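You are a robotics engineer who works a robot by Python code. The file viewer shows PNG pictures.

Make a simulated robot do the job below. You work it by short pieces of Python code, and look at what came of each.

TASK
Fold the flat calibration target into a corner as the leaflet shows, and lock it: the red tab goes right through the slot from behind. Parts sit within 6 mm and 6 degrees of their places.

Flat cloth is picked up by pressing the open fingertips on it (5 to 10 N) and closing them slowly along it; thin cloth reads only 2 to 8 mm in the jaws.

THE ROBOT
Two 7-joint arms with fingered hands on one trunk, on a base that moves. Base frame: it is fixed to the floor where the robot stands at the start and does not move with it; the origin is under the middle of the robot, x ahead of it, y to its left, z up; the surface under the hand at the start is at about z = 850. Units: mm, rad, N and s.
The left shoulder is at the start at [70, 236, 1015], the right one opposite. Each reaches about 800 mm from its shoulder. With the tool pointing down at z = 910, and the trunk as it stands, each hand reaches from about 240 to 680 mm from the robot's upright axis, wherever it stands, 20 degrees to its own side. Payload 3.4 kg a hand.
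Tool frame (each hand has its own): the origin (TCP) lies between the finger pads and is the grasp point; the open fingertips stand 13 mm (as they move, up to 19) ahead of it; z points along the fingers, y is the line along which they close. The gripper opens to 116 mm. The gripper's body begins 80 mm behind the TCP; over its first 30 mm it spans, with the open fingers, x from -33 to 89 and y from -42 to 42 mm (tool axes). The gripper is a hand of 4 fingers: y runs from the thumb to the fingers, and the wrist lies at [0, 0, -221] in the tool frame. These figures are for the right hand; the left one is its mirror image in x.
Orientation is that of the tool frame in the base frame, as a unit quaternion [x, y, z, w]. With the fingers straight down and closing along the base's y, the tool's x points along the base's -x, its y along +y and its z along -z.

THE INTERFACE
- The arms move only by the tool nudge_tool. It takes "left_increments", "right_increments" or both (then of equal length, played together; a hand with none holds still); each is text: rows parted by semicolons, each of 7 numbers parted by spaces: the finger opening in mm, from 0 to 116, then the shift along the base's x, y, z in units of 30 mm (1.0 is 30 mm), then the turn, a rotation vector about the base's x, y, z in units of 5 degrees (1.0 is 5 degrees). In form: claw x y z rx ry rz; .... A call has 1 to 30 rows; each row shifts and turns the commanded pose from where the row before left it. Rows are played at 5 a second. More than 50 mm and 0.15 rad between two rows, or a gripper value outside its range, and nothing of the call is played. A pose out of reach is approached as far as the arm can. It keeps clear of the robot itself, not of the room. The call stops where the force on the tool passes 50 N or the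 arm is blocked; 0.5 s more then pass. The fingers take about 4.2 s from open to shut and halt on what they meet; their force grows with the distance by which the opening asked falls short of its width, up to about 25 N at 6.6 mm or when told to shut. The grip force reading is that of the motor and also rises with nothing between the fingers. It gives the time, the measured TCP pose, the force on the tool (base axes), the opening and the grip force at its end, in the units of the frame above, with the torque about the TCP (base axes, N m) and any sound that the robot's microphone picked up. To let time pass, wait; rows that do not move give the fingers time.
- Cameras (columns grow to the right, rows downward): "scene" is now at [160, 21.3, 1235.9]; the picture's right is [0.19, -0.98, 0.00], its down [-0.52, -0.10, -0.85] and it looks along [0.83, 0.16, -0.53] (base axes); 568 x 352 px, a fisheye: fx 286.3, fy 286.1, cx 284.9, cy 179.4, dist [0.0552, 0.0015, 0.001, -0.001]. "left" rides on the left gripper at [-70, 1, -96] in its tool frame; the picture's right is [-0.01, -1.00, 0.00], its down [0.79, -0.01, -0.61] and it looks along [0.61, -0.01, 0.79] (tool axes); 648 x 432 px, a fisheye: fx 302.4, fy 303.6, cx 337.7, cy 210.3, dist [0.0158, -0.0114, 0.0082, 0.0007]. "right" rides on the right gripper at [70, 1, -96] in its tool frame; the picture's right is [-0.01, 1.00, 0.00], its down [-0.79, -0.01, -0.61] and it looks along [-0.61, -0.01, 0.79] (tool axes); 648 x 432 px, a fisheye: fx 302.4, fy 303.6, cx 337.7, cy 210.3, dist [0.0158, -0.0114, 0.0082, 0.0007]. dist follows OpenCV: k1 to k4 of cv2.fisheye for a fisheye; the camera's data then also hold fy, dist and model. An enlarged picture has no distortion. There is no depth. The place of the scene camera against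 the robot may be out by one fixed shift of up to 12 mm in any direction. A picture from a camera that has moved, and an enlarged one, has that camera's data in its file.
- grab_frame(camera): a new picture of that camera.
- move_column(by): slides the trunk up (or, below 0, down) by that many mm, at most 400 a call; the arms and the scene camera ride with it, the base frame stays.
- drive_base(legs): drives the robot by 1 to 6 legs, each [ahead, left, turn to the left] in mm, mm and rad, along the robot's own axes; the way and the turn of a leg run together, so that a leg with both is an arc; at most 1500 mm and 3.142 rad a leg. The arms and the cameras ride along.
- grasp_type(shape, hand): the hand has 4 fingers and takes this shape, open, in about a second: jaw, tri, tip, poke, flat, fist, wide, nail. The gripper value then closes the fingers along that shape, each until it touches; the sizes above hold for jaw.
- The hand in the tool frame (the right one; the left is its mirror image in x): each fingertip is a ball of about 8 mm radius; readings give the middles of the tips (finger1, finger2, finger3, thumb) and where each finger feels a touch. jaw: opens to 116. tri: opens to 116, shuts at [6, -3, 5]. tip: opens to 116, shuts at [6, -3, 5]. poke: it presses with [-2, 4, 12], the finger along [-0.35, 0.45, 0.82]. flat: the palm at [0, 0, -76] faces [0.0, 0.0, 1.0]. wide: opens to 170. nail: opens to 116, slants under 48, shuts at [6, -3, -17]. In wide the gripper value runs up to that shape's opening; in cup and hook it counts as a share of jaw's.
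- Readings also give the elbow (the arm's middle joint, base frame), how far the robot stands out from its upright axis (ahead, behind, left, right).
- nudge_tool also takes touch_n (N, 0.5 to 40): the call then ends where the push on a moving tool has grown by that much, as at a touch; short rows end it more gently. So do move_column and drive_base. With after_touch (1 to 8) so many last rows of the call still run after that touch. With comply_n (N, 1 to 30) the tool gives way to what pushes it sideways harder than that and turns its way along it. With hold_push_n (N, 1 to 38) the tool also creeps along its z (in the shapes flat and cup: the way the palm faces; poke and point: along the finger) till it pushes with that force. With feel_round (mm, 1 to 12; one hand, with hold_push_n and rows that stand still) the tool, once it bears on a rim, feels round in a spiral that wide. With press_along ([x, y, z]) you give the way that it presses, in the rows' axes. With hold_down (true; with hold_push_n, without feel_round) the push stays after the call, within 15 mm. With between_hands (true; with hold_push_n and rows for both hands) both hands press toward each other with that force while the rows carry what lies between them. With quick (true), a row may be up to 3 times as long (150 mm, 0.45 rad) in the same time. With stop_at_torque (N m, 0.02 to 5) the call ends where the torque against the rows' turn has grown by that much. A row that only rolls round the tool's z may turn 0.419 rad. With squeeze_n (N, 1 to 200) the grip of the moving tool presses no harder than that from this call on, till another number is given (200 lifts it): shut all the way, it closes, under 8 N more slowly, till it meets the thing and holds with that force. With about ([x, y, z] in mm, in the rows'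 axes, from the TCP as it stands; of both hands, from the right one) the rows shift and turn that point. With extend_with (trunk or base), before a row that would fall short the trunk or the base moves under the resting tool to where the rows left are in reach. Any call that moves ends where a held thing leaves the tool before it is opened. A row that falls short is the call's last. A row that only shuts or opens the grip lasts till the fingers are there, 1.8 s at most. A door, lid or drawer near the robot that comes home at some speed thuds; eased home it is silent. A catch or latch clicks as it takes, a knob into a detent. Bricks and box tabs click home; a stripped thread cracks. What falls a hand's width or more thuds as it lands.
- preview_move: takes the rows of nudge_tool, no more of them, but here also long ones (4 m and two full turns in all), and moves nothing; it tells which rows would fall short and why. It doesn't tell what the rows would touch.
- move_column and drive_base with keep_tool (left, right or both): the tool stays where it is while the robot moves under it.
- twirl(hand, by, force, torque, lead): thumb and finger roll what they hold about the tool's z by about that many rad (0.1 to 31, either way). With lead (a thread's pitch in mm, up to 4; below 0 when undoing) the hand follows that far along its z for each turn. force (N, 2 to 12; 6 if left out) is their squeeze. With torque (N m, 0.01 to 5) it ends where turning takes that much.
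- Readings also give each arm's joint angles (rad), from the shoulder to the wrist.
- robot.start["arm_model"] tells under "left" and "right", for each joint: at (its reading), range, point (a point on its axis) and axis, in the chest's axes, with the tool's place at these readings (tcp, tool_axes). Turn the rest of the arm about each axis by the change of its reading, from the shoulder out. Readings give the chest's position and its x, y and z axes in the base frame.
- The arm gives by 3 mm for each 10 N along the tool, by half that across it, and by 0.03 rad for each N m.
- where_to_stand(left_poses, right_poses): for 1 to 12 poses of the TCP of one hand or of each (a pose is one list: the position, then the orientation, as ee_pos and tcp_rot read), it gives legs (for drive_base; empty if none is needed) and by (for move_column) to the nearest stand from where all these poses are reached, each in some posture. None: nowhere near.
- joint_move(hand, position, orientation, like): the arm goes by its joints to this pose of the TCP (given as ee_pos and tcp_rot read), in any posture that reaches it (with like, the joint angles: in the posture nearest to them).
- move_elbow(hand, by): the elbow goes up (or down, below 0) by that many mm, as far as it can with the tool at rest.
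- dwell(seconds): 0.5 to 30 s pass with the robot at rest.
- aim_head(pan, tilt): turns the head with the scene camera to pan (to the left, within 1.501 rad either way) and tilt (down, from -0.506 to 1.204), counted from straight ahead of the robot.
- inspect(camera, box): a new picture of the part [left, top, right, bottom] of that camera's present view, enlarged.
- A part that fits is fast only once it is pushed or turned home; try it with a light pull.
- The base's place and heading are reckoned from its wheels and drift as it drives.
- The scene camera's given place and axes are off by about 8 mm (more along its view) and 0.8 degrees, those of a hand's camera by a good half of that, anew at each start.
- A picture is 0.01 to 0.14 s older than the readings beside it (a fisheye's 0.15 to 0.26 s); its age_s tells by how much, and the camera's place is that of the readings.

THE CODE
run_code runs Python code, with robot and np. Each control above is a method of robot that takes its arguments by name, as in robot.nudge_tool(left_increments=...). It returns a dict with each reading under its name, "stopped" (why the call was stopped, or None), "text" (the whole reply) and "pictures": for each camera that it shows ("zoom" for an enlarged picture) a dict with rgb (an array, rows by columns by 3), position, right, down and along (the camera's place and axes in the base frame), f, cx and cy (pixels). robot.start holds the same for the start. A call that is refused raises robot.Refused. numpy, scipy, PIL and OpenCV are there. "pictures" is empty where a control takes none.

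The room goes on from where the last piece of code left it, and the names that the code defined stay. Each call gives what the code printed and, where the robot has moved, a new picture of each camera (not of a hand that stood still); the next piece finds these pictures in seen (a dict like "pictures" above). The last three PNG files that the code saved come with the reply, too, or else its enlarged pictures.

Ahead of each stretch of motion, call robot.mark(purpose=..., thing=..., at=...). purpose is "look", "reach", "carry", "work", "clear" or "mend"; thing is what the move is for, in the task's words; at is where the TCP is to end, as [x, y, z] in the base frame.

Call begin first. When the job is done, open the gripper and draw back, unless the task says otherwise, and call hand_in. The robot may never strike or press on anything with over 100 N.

Request:
begin()

```text
The code runs in /workdir/runs/start0.
t: 0.0
left_ee_pos: [469.0, 324.9, 1160.0]
left_tcp_rot: [-0.001, 1.0, 0.0, 0.0]
left_force: [-0.2, -0.5, 0.4]
left_torque: [-0.01, -0.02, -0.03]
left_grip_width: 115.9
left_grip_force: 0.0
left_shape: jaw
left_fingertips: [[-18.8, 66.4, 5.1], [19.2, 65.5, 5.2], [19.5, -65.8, 5.0], [-19.3, -66.3, 4.7]]
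left_joint angles: [2.698, 0.442, -2.543, 0.862, -0.668, 2.009, -1.45]
left_elbow: [198.1, 338.5, 1232.7]
right_ee_pos: [481.3, -112.7, 1080.8]
right_tcp_rot: [0.0, 1.0, 0.0, -0.001]
right_force: [-0.9, -0.1, 0.9]
right_torque: [-0.01, 0.0, 0.0]
right_grip_width: 116.0
right_grip_force: 0.1
right_shape: jaw
right_fingertips: [[18.7, 66.0, 5.6], [-18.4, 66.1, 5.0], [-18.4, -65.0, 6.0], [19.4, -65.3, 4.7]]
right_joint angles: [2.162, 0.37, -1.527, 1.159, -1.138, 2.011, 2.47]
right_elbow: [289.2, -307.2, 1162.2]
trunk travel left (down, up): [-521.0, 419.0]
robot x, y, heading: [-2.3, 2.4, -0.001]
stands out: [565.0, 263.0, 411.0, 374.0]
chest position: [3.2, 0.1, 1013.9]
chest axes: [[1.0, 0.0, -0.0028], [0.0, 1.0, -0.0005], [0.0028, 0.0005, 1.0]]
head pan, tilt: [0.192, 0.56]
at 0 s; pictures: scene, right, left
```

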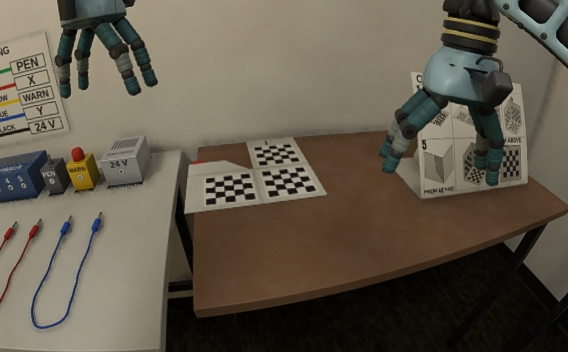

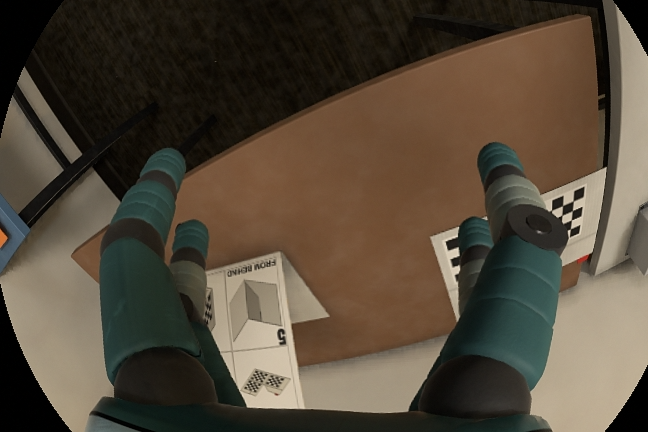

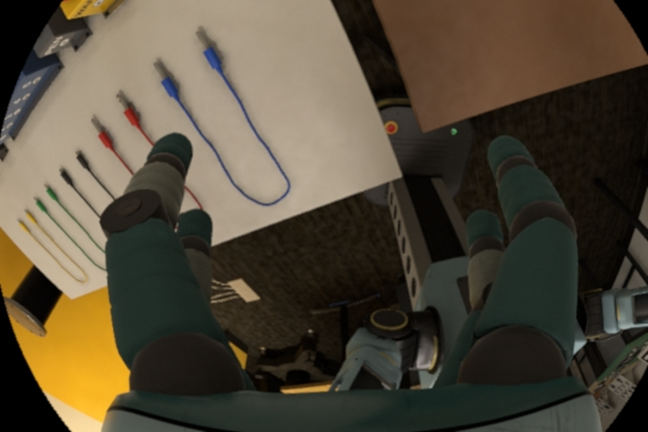

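```python
from PIL import Image
import cv2
print(robot.start.keys())
def save(p,name):
    Image.fromarray(np.asarray(p['rgb']).astype('uint8')).save(name)
r=robot.inspect(camera='scene',box=[175,120,345,230]); z1=r['pictures']['zoom']; save(z1,'a.png'); print(r['text'])
r=robot.inspect(camera='scene',box=[380,60,550,210]); z2=r['pictures']['zoom']; save(z2,'b.png')
r=robot.inspect(camera='right',box=[170,230,350,420]); z3=r['pictures']['zoom']; save(z3,'c.png')
print({k:v for k,v in z1.items() if k!='rgb'}, z1['rgb'].shape)
print(robot.start['arm_model'])
```

```text
dict_keys(['stopped', 'text', 't', 'left_ee_pos', 'left_tcp_rot', 'left_force', 'left_torque', 'left_grip_width', 'left_grip_force', 'left_shape', 'left_fingertips', 'left_joint angles', 'left_elbow', 'right_ee_pos', 'right_tcp_rot', 'right_force', 'right_torque', 'right_grip_width', 'right_grip_force', 'right_shape', 'right_fingertips', 'right_joint angles', 'right_elbow', 'trunk travel left (down, up)', 'robot x, y, heading', 'stands out', 'chest position', 'chest axes', 'head pan, tilt', 'pictures', 'arm_model'])
3.20 times; it has an f, cx and cy of its own
{'position': array([ 160. ,   21.3, 1235.9]), 'right': array([ 0.1908, -0.9816,  0.    ]), 'down': array([-0.5244, -0.1019, -0.8454]), 'along': array([ 0.8298,  0.1613, -0.5342]), 'f': 915.3, 'cx': 370.7, 'cy': 298.9, 'age_s': 0.184} (568, 568, 3)
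{'left': {'at': [2.69758, 0.44192, -2.54329, 0.86237, -0.66916, 2.00922, -1.44985], 'range': [[-1.15192, 2.96706], [-0.40143, 2.56563], [-2.56563, 2.56563], [0.03491, 2.51327], [-2.86234, 2.86234], [-2.00713, 2.00713], [-3.00197, 3.00197]], 'point': [[67.1, 168.7, 0.4], [67.1, 235.6, 0.4], [98.8, 270.6, 67.5], [197.1, 337.8, 220.1], [276.7, 346.1, 282.1], [461.8, 323.7, 370.7], [462.1, 323.7, 315.7]], 'axis': [[0.0, -1.0, -0.0005], [-0.9042, -0.0002, 0.4271], [-0.3861, -0.4273, -0.8176], [0.3583, 0.7472, -0.5597], [-0.8967, 0.1085, -0.4291], [0.1198, 0.9928, 0.0008], [-0.0051, -0.0002, 1.0]], 'slides': [False, False, False, False, False, False, False], 'tcp': [462.9, 323.7, 149.3], 'tool_axes': [[-1.0, -0.001, -0.0051], [-0.001, 1.0, 0.0002], [0.0051, 0.0002, -1.0]]}, 'right': {'at': [2.16316, 0.37071, -1.52751, 1.15872, -1.13708, 2.01027, 2.46947], 'range': [[-1.15192, 2.96706], [-0.40143, 2.56563], [-2.56563, 2.56563], [0.03491, 2.51327], [-2.86234, 2.86234], [-2.00713, 2.00713], [-3.00197, 3.00197]], 'point': [[67.1, -169.7, 0.2], [67.1, -236.6, 0.2], [130.5, -266.4, 43.0], [286.1, -309.1, 149.9], [357.8, -260.5, 202.5], [473.7, -114.4, 290.9], [473.9, -114.4, 235.9]], 'axis': [[0.0, -1.0, -0.0005], [0.5606, 0.0004, -0.8281], [0.7718, -0.3625, 0.5224], [-0.5731, -0.0407, 0.8185], [0.5615, 0.7079, 0.4284], [-0.7824, 0.6227, -0.0034], [0.0047, 0.0004, -1.0]], 'slides': [False, False, False, False, False, False, False], 'tcp': [474.7, -114.4, 69.5], 'tool_axes': [[-1.0, 0.0001, -0.0047], [0.0001, 1.0, 0.0004], [0.0047, 0.0004, -1.0]]}}
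at 0 s; pictures: a.png, b.png, c.png
```

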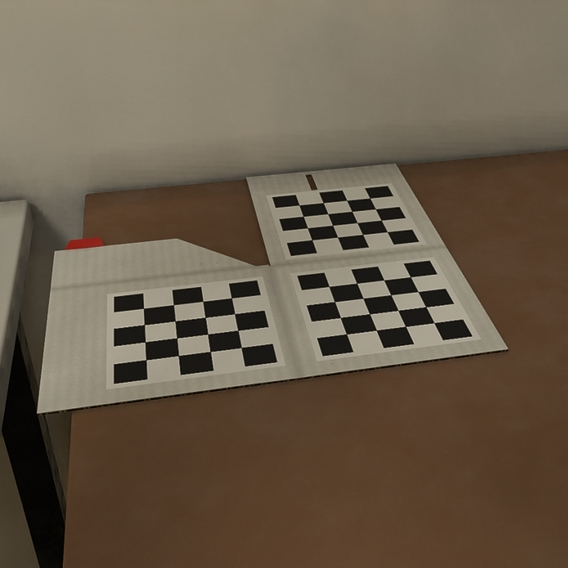

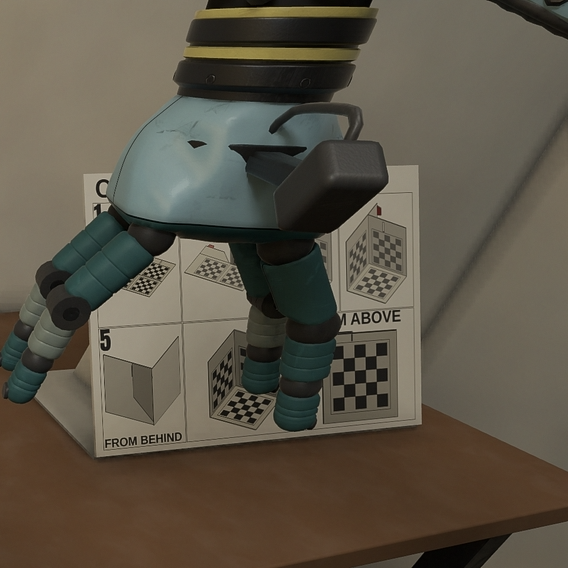

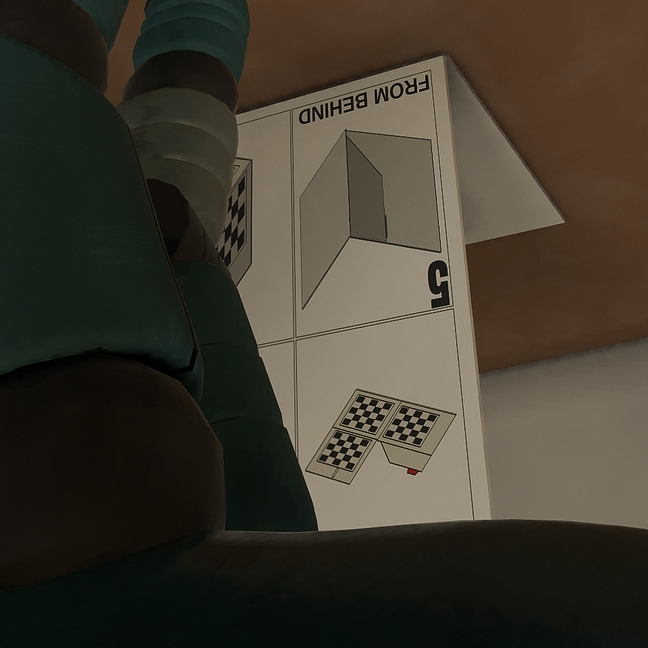

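```python
from scipy.spatial.transform import Rotation as Rot
np.set_printoptions(precision=1,suppress=True,linewidth=150)
def ray(p,u,v):
    f=p['f']; fy=p.get('fy',f) or f
    x=(u-p['cx'])/f; y=(v-p['cy'])/fy
    if p.get('dist') is not None:
        k=p['dist']; td=np.hypot(x,y); t=td
        for i in range(20):
            t=td/(1+k[0]*t**2+k[1]*t**4+k[2]*t**6+k[3]*t**8)
        s=np.tan(t)/td if td>1e-9 else 1
        x*=s;y*=s
    d=np.array(p['along'])+x*np.array(p['right'])+y*np.array(p['down'])
    return np.array(p['position'],float),d/np.linalg.norm(d)
def onz(p,u,v,z=850):
    o,d=ray(p,u,v); return o+d*(z-o[2])/d[2]
def proj(p,X):
    X=np.array(X,float)-np.array(p['position'])
    x=X@np.array(p['right']);y=X@np.array(p['down']);z=X@np.array(p['along'])
    f=p['f']; fy=p.get('fy',f) or f
    if p.get('dist') is not None:
        k=p['dist']; r=np.hypot(x,y); t=np.arctan2(r,z)
        td=t*(1+k[0]*t**2+k[1]*t**4+k[2]*t**6+k[3]*t**8)
        return np.stack([p['cx']+f*td*x/r,p['cy']+fy*td*y/r],-1)
    return np.stack([p['cx']+f*x/z,p['cy']+fy*y/z],-1)
def tri(*obs):
    A=np.zeros((3,3));b=np.zeros(3);rs=[]
    for p,u,v in obs:
        o,d=ray(p,u,v);M=np.eye(3)-np.outer(d,d);A+=M;b+=M@o;rs.append((o,M))
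    X=np.linalg.solve(A,b)
    return X,[round(float(np.linalg.norm(M@(X-o))),1) for o,M in rs]
def zoom(cam,box,name):
    r=robot.inspect(camera=cam,box=box); z=r['pictures']['zoom']; save(z,name); return z
S0=robot.start['pictures']
print({k:v for k,v in S0['scene'].items() if k!='rgb'})
for n,(u,v) in dict(A=(508,350),B=(298,379),C=(37,413),D=(54,251),E=(178,239),F=(262,265),G=(271,265),H=(246,178),I=(396,164),J=(446,246),tab1=(69,240),tab2=(101,238),slot1=(309,175),slot2=(314,189),tbl1=(86,194),tbl2=(63,567)).items():
    print(n,onz(z1,u,v))
za=zoom('scene',[180,145,275,225],'a.png')
zb=zoom('scene',[240,125,335,205],'b.png')
zc=zoom('right',[420,140,630,330],'c.png')
```

```text
{'position': array([ 160. ,   21.3, 1235.9]), 'right': array([ 0.2, -1. ,  0. ]), 'down': array([-0.5, -0.1, -0.8]), 'along': array([ 0.8,  0.2, -0.5]), 'f': 286.3, 'cx': 284.9, 'cy': 179.4, 'fy': 286.1, 'dist': array([ 0.1,  0. ,  0. , -0. ]), 'model': 'fisheye', 'age_s': 0.184}
A [710.3  26.9 850. ]
B [647.8 167.5 850. ]
C [579.3 326.9 850. ]
D [783.2 420.  850. ]
E [824.  323.2 850. ]
F [794.3 237.4 850. ]
G [795.7 230.  850. ]
H [957.4 303.  850. ]
I [1019.6  161.9  850. ]
J [856.4  90.  850. ]
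tab1 [804.  416.5 850. ]
tab2 [812.8 390.5 850. ]
slot1 [976.3 243.1 850. ]
slot2 [945.7 230.3 850. ]
tbl1 [892.9 443.4 850. ]
tbl2 [462.1 249.1 850. ]
at 0 s; pictures: a.png, b.png, c.png
```

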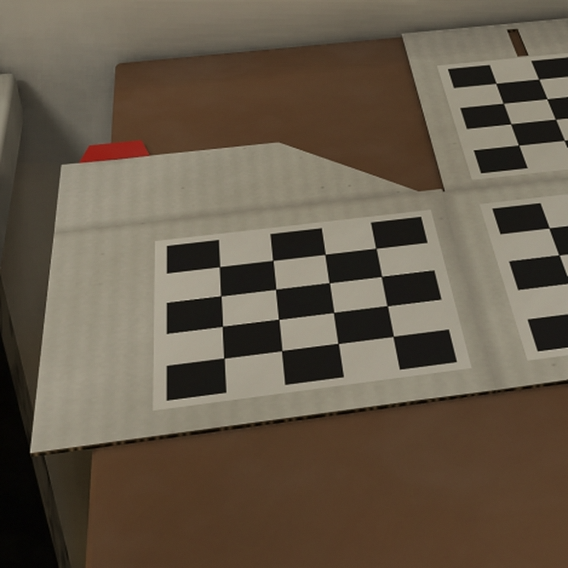

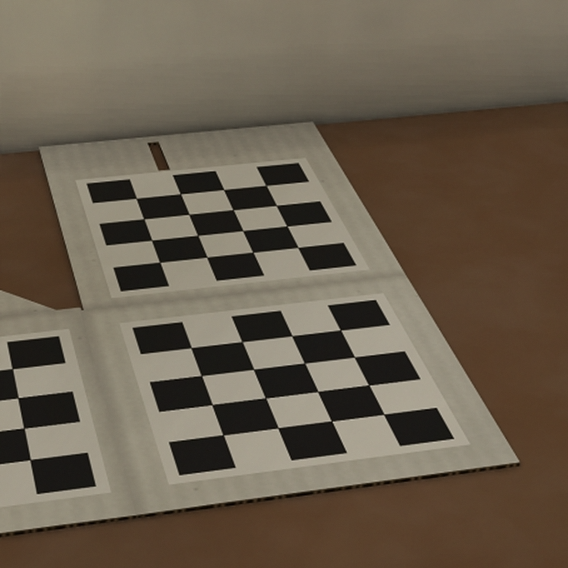

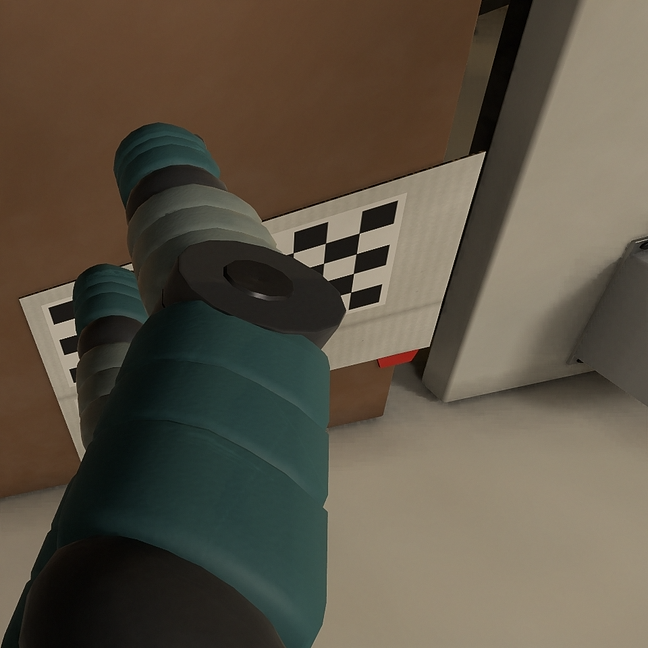

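```python
print('A',tri((zb,520,463),(zc,20,298)))
print('C',tri((za,31,453),(zc,486,152)))
print('D',tri((za,62,165),(zc,432,346)))
print('tbl far corner',tri((za,116,65),(zc,384,415)))
print('tbl near corner',tri((S0['scene'],195,311),(S0['right'],590,16),(S0['left'],422,132)))
print('grey far corner',tri((z1,26,201),(zc,446,402)))
print('grey near corner',onz(S0['left'],402,176,850),onz(S0['left'],402,176,900))
print('tbl right near',tri((S0['scene'],567,211),(S0['right'],72,254)))
print('leaflet',tri((z2,96,457),(z3,444,55)))
zd=zoom('scene',[0,100,220,320],'a.png')
ze=zoom('scene',[410,80,530,200],'b.png')
zf=zoom('right',[225,345,310,420],'c.png')
```

```text
A (array([715.1,  26.8, 847.1]), [0.4, 0.4])
C (array([577.3, 325. , 850.5]), [1.3, 1.3])
D (array([768.7, 409.8, 857. ]), [2.0, 2.0])
tbl far corner (array([877.5, 435.2, 854.4]), [2.7, 2.7])
tbl near corner (array([366.3, 200.9, 844.1]), [3.8, 2.0, 5.5])
grey far corner (array([855.2, 483.9, 854.4]), [2.3, 2.3])
grey near corner [296.8 221.1 850. ] [326.5 234.  900. ]
tbl right near (array([ 828.4, -775.6,  801.3]), [5.4, 5.4])
leaflet (array([ 747.1, -205.7,  844.3]), [0.7, 0.7])
at 0 s; pictures: a.png, b.png, c.png
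```

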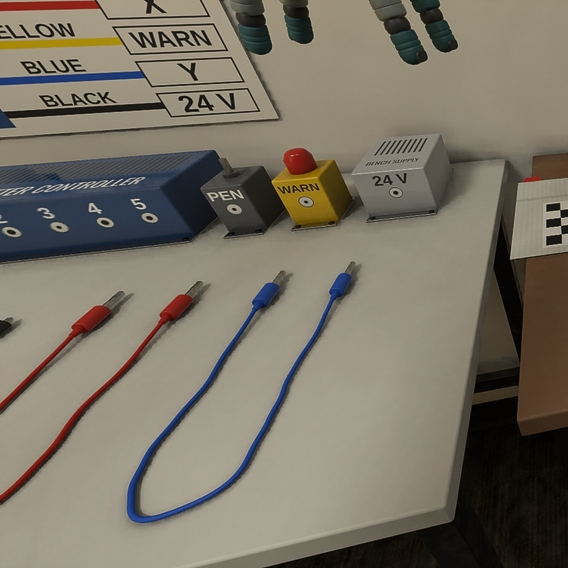

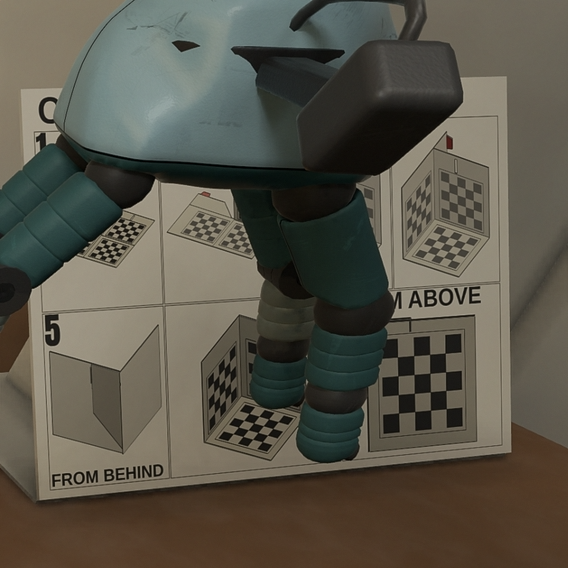

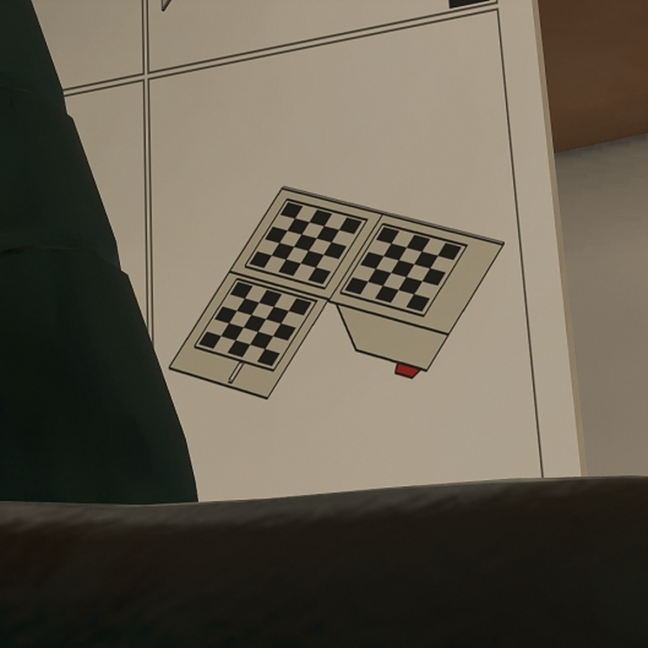

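```python
zg=zoom('left',[330,60,560,290],'a.png')
zh=zoom('left',[320,200,640,420],'b.png')
zi=zoom('right',[380,0,640,150],'c.png')
print(onz(S0['left'],400,98,250),onz(S0['left'],470,130,250),onz(S0['left'],365,195,250))
```

```text
[253.2 109.  250. ] [ 151.6 -175.3  250. ] [-151.7  208.   250. ]
at 0 s; pictures: a.png, b.png, c.png
```

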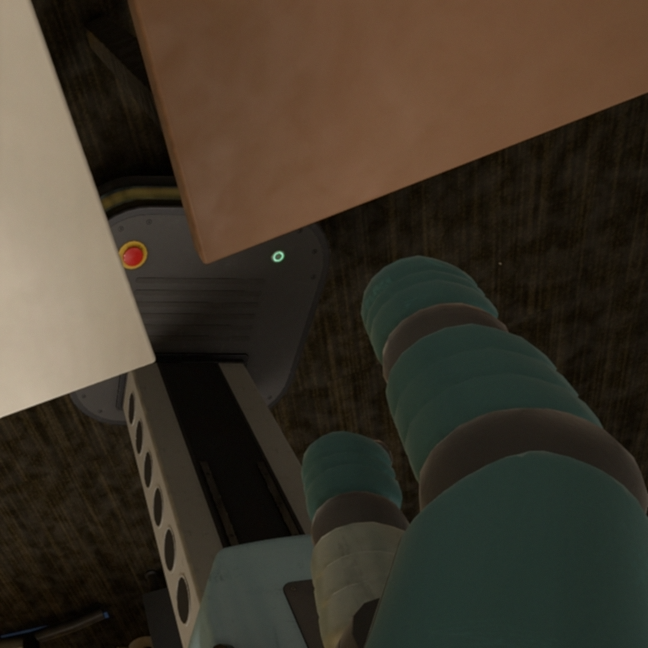

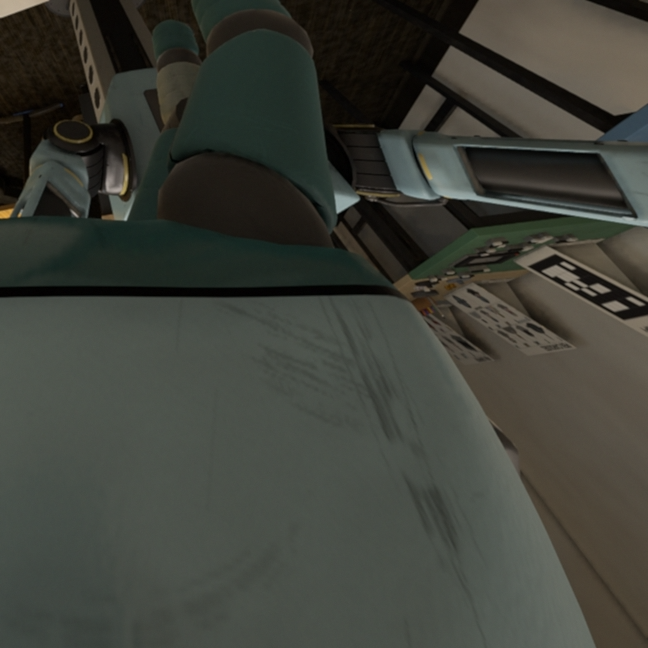

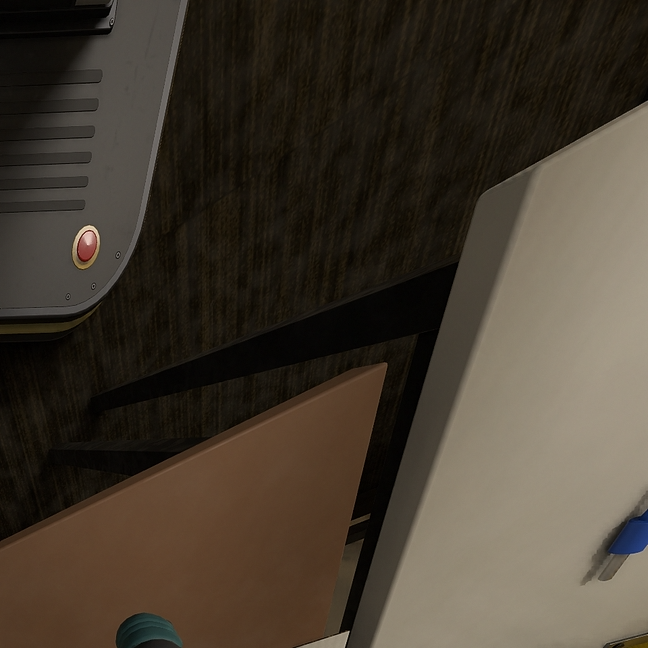

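```python
A0=np.radians(23.7); G0=np.array([795.,230,850])
def TF(X,a=None,G=None):
    a=A0 if a is None else a; G=G0 if G is None else G
    d=np.array(X,float)-G
    return np.array([d[0]*np.cos(a)+d[1]*np.sin(a),-d[0]*np.sin(a)+d[1]*np.cos(a),d[2]])
for n,X in dict(greyfoot=onz(zi,92,403,0),brownfoot=onz(zi,52,455,0),basefront=onz(zi,10,340,200),basecorner=onz(zi,105,300,250),baseside=onz(zi,185,10,250),browncorner=onz(zi,386,364,850),greycorner=onz(zi,535,166,850),robot=np.array([0,0,0]),leaf=np.array([747,-206,850]),leafR=onz(z2,422,427,848)).items():
    print(n,X,TF(X))
print(TF(tri((zi,386,364),(zg,203,262))[0]),TF(tri((zi,535,166),(zg,154,361))[0]))
zj=zoom('right',[290,300,470,420],'a.png')
zk=zoom('right',[530,220,640,330],'b.png')
zl=zoom('scene',[150,140,260,330],'c.png')
```

```text
greyfoot [318.  260.5   0. ] [-424.5  219.7 -850. ]
brownfoot [431.  172.1   0. ] [-356.6   93.3 -850. ]
basefront [235.2   2.9 200. ] [-603.9   17.  -650. ]
basecorner [194.1 169.5 250. ] [-574.5  186.1 -600. ]
baseside [-66.9 207.8 250. ] [-798.1  326.1 -600. ]
browncorner [366.5 196.5 850. ] [-405.8  141.6    0. ]
greycorner [287.2 217.3 850. ] [-470.1  192.5    0. ]
robot [0 0 0] [-820.4  108.9 -850. ]
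leaf [ 747 -206  850] [-219.2 -379.9    0. ]
leafR [ 880.6 -603.6  848. ] [-256.7 -797.7   -2. ]
[-403.1  142.1   -3.2] [-467.5  194.2   -4.7]
at 0 s; pictures: a.png, b.png, c.png
```

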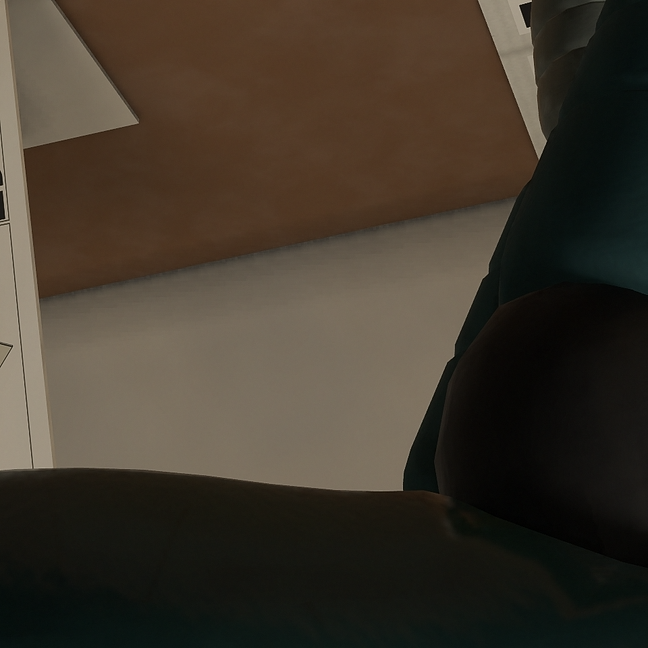

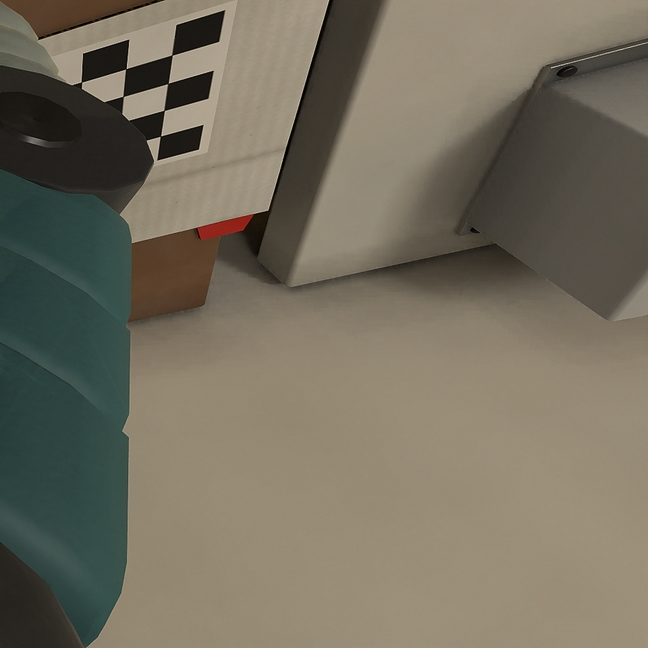

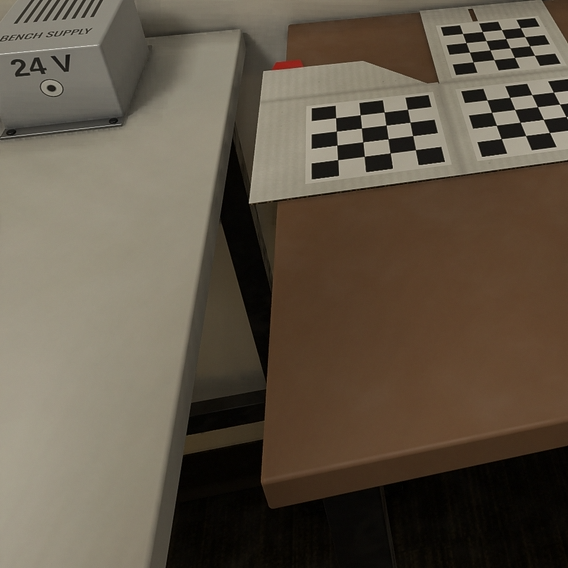

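```python
from scipy.optimize import least_squares
AM=robot.start['arm_model']
def fk(h,q):
    m=AM[h]; R=np.eye(3); t=np.zeros(3); pts=[]
    for i in range(7):
        p=np.array(m['point'][i]); a=np.array(m['axis'][i]); a=a/np.linalg.norm(a)
        pts.append(R@p+t)
        Ri=cv2.Rodrigues(a*(q[i]-m['at'][i]))[0]
        t=R@(p-Ri@p)+t; R=R@Ri
    return R@np.array(m['tcp'])+t, R@np.array(m['tool_axes']).T, np.array(pts)
for h in ['left','right']:
    print(fk(h,np.zeros(7)))
print('skirt',[TF(onz(zl,u,v,0)) for u,v in [(230,470),(230,490),(230,450),(230,395)]])
print('leaflet top', [ (TF(onz(z2,84,174,z)),TF(onz(z2,419,165,z))) for z in (1050,1080,1100,1120)])
zm=zoom('scene',[160,260,215,315],'a.png')
im=np.clip((zm['rgb']/255.)**0.5*330,0,255).astype('uint8'); Image.fromarray(im).save('a.png')
zn=zoom('scene',[380,170,568,352],'b.png')
im=np.clip((zn['rgb']/255.)**0.5*300,0,255).astype('uint8'); Image.fromarray(im).save('b.png')
```

```text
(array([  69.2,  235.9, -797.9]), array([[-0.,  1.,  0.],
       [ 1.,  0.,  0.],
       [ 0.,  0., -1.]]), array([[  67.1,  168.7,    0.4],
       [  67.1,  235.6,    0.5],
       [  67.3,  235.6,  -81.6],
       [  96.5,  235.7, -272.9],
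       [  68.1,  235.7, -370.1],
       [  68.6,  235.8, -576.5],
       [  68.7,  235.8, -631.5]]))
(array([  69.3, -236.3, -798.3]), array([[ 0.,  1.,  0.],
       [ 1., -0.,  0.],
       [ 0.,  0., -1.]]), array([[  67.1, -169.7,    0.2],
       [  67.1, -236.6,    0.1],
       [  67.3, -236.6,  -81.9],
       [  96.5, -236.6, -273.3],
       [  68.1, -236.5, -370.6],
       [  68.7, -236.4, -576.9],
       [  68.9, -236.4, -631.9]]))
skirt [array([ 200.5,  393.7, -850. ]), array([ 162.3,  390. , -850. ]), array([ 240.6,  397.6, -850. ]), array([ 361.8,  409.3, -850. ])]
leaflet top [(array([ 272.2, -650. ,  200. ]), array([  215.6, -1310.2,   200. ])), (array([ 120.9, -534.8,  230. ]), array([   73.5, -1088.4,   230. ])), (array([  20. , -457.9,  250. ]), array([ -21.3, -940.6,  250. ])), (array([ -80.8, -381.1,  270. ]), array([-116.1, -792.7,  270. ]))]
at 0 s; pictures: a.png, b.png
```

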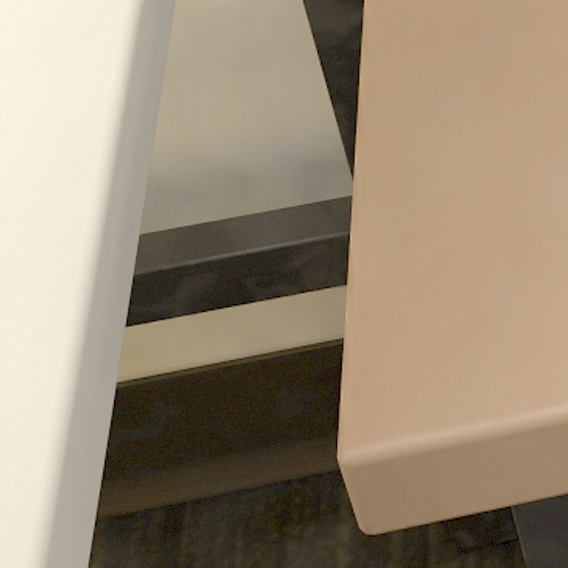

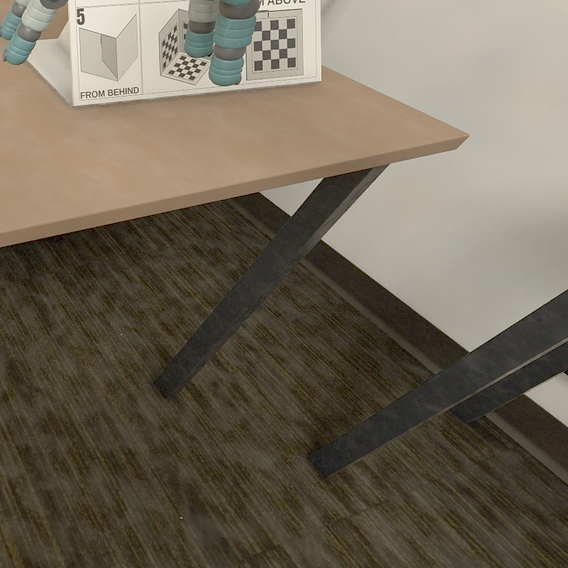

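```python
print('skirt',TF(onz(zm,230,495,0)))
robot.mark(purpose="look",thing="leaflet",at=[481,-113,1361])
r=robot.move_column(by=280); print(r['text'])
LAST=r
```

```text
skirt [ 156.3  401.  -850. ]
t: 4.0
left_ee_pos: [471.6, 324.6, 1440.8]
left_tcp_rot: [0.0, 1.0, -0.001, -0.001]
left_force: [0.0, 0.8, -0.3]
left_torque: [-0.01, 0.0, 0.0]
left_grip_width: 115.9
left_grip_force: 0.0
left_shape: jaw
left_fingertips: [[-18.8, 66.4, 5.1], [19.2, 65.5, 5.2], [19.5, -65.8, 5.0], [-19.3, -66.3, 4.7]]
left_joint angles: [2.698, 0.443, -2.543, 0.864, -0.668, 2.009, -1.449]
left_elbow: [201.9, 338.5, 1513.8]
right_ee_pos: [481.7, -113.1, 1360.9]
right_tcp_rot: [0.0, 1.0, -0.001, -0.001]
right_force: [0.0, -0.5, -0.2]
right_torque: [-0.01, -0.03, 0.0]
right_grip_width: 116.0
right_grip_force: 0.0
right_shape: jaw
right_fingertips: [[18.7, 66.0, 5.6], [-18.4, 66.1, 5.0], [-18.4, -65.0, 6.0], [19.4, -65.3, 4.7]]
right_joint angles: [2.161, 0.375, -1.527, 1.164, -1.138, 2.009, 2.471]
right_elbow: [287.1, -311.8, 1445.5]
trunk travel left (down, up): [-801.0, 139.0]
robot x, y, heading: [-2.3, 2.4, -0.001]
stands out: [566.0, 263.0, 411.0, 375.0]
chest position: [3.4, 0.5, 1295.8]
chest axes: [[1.0, 0.0, -0.003], [0.0, 1.0, -0.0005], [0.003, 0.0005, 1.0]]
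head pan, tilt: [0.192, 0.56]
at 4 s; pictures: scene, right, left
```

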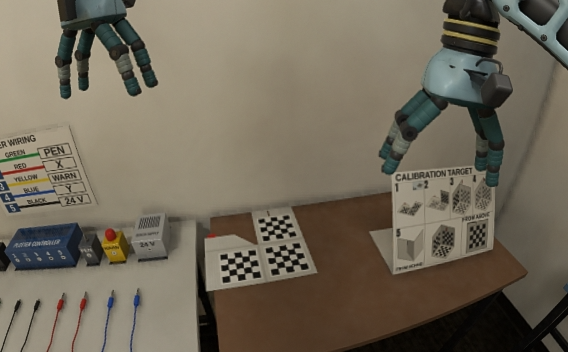

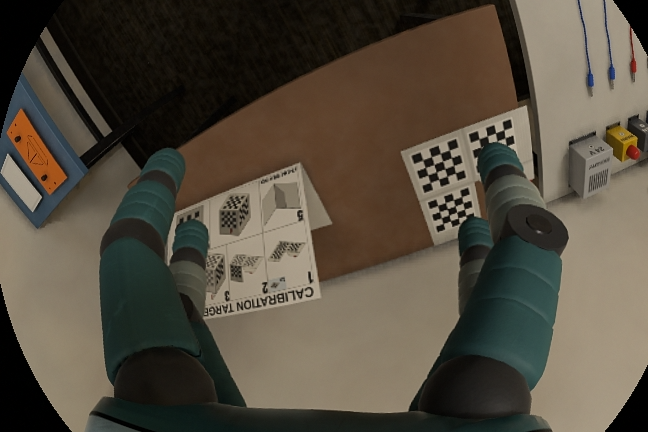

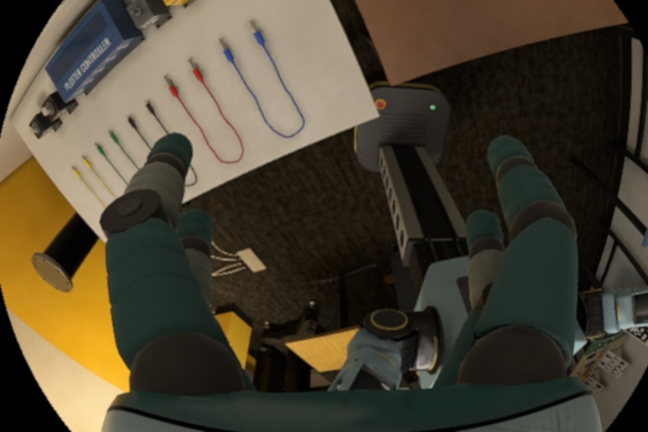

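```python
S1=seen
y1=zoom('scene',[385,162,505,282],'a.png')
y2=zoom('scene',[415,165,495,225],'b.png')
y3=zoom('right',[200,215,325,320],'c.png')
Image.open('c.png').rotate(180).resize((1000,1000),Image.LANCZOS).save('c.png')
Image.open('b.png').resize((1000,1000),Image.LANCZOS).save('b.png')
Image.open('a.png').resize((1000,1000),Image.LANCZOS).save('a.png')
```

```text
at 4 s; pictures: c.png, b.png, a.png
```

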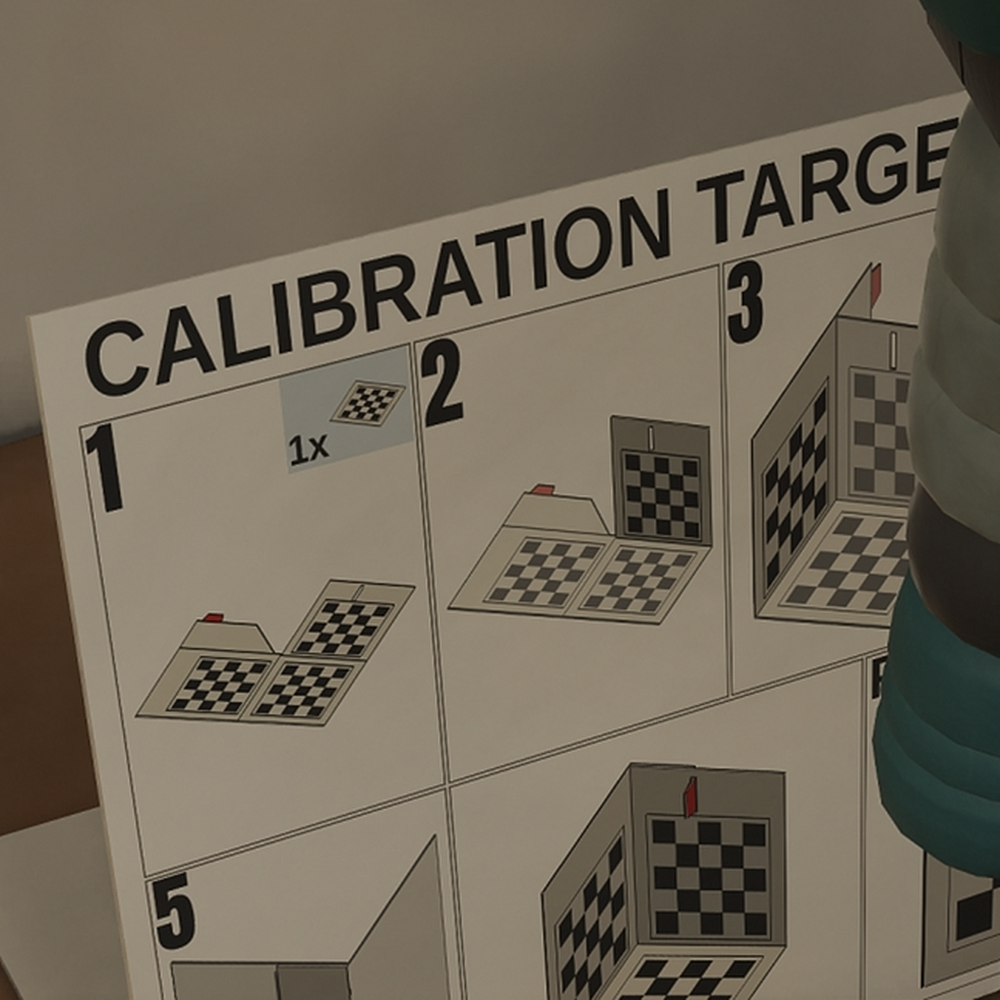

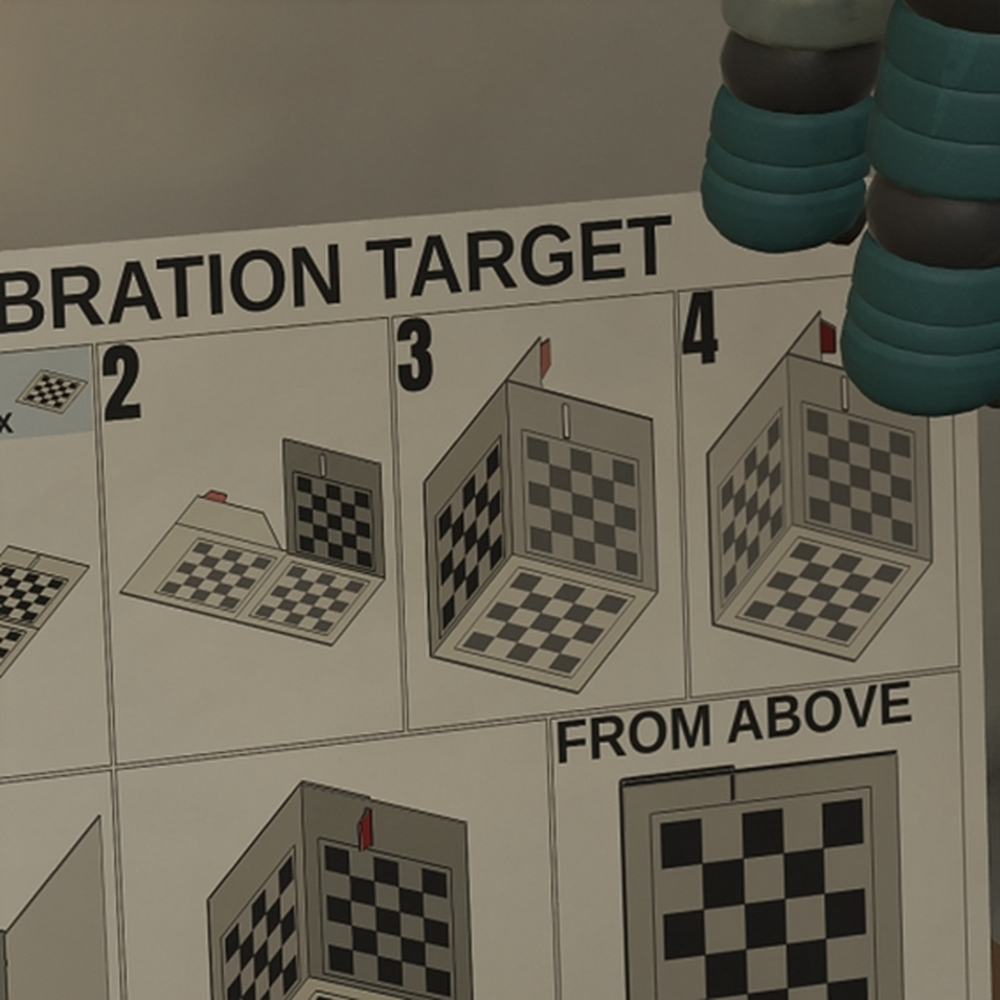

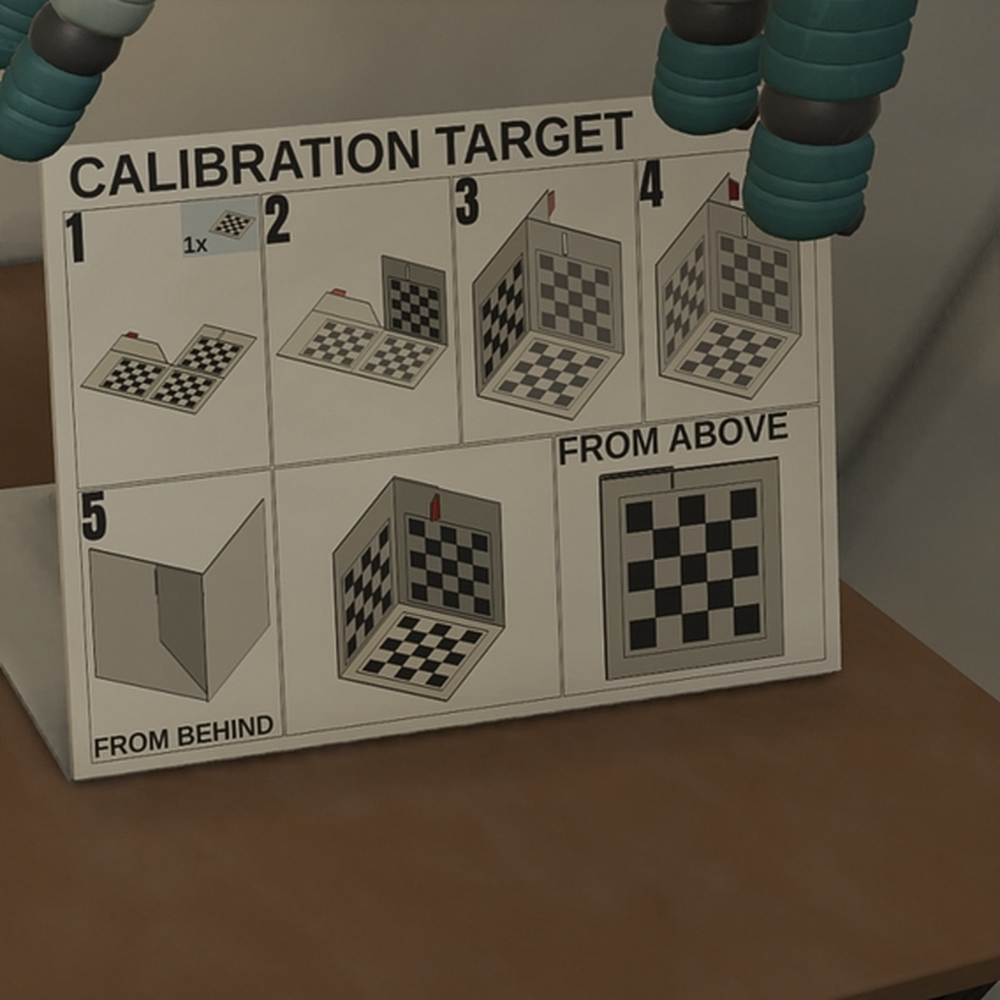

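```python
def FT(p,a=None,G=None):
    a=A0 if a is None else a; G=G0 if G is None else G
    p=np.array(p,float)
    return G+np.stack([p[...,0]*np.cos(a)-p[...,1]*np.sin(a),p[...,0]*np.sin(a)+p[...,1]*np.cos(a),p[...,2]],-1)
def topview(p,ur,vr,z=0,s=2.5,name=None,grid=50):
    us=np.arange(ur[1],ur[0],-1/s); vs=np.arange(vr[1],vr[0],-1/s)
    V,U=np.meshgrid(vs,us)
    X=FT(np.stack([U,V,np.full_like(U,z)],-1))
    m=proj(p,X).astype('float32')
    im=cv2.remap(np.ascontiguousarray(p['rgb']).astype('uint8'),m[...,0],m[...,1],cv2.INTER_CUBIC)
    for u in np.arange(np.ceil(ur[0]/grid)*grid,ur[1],grid):
        for v in np.arange(np.ceil(vr[0]/grid)*grid,vr[1],grid):
            cv2.drawMarker(im,(int((vr[1]-v)*s),int((ur[1]-u)*s)),(0,255,255),cv2.MARKER_CROSS,7,1)
        cv2.putText(im,str(int(u)),(2,int((ur[1]-u)*s)),0,0.4,(255,255,0),1)
    for v in np.arange(np.ceil(vr[0]/grid)*grid,vr[1],grid):
        cv2.putText(im,str(int(v)),(int((vr[1]-v)*s),12),0,0.4,(255,255,0),1)
    if name: Image.fromarray(im).save(name)
    return im
y4=zoom('scene',[200,190,322,312],'d.png')
y5=zoom('right',[395,95,555,255],'e.png')
topview(y4,(-180,200),(-180,220),2,name='a.png')
topview(y5,(-180,200),(-180,220),2,name='b.png')
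topview(z1,(-180,200),(-180,220),2,name='c.png')
```

```text
at 4 s; pictures: a.png, b.png, c.png
```

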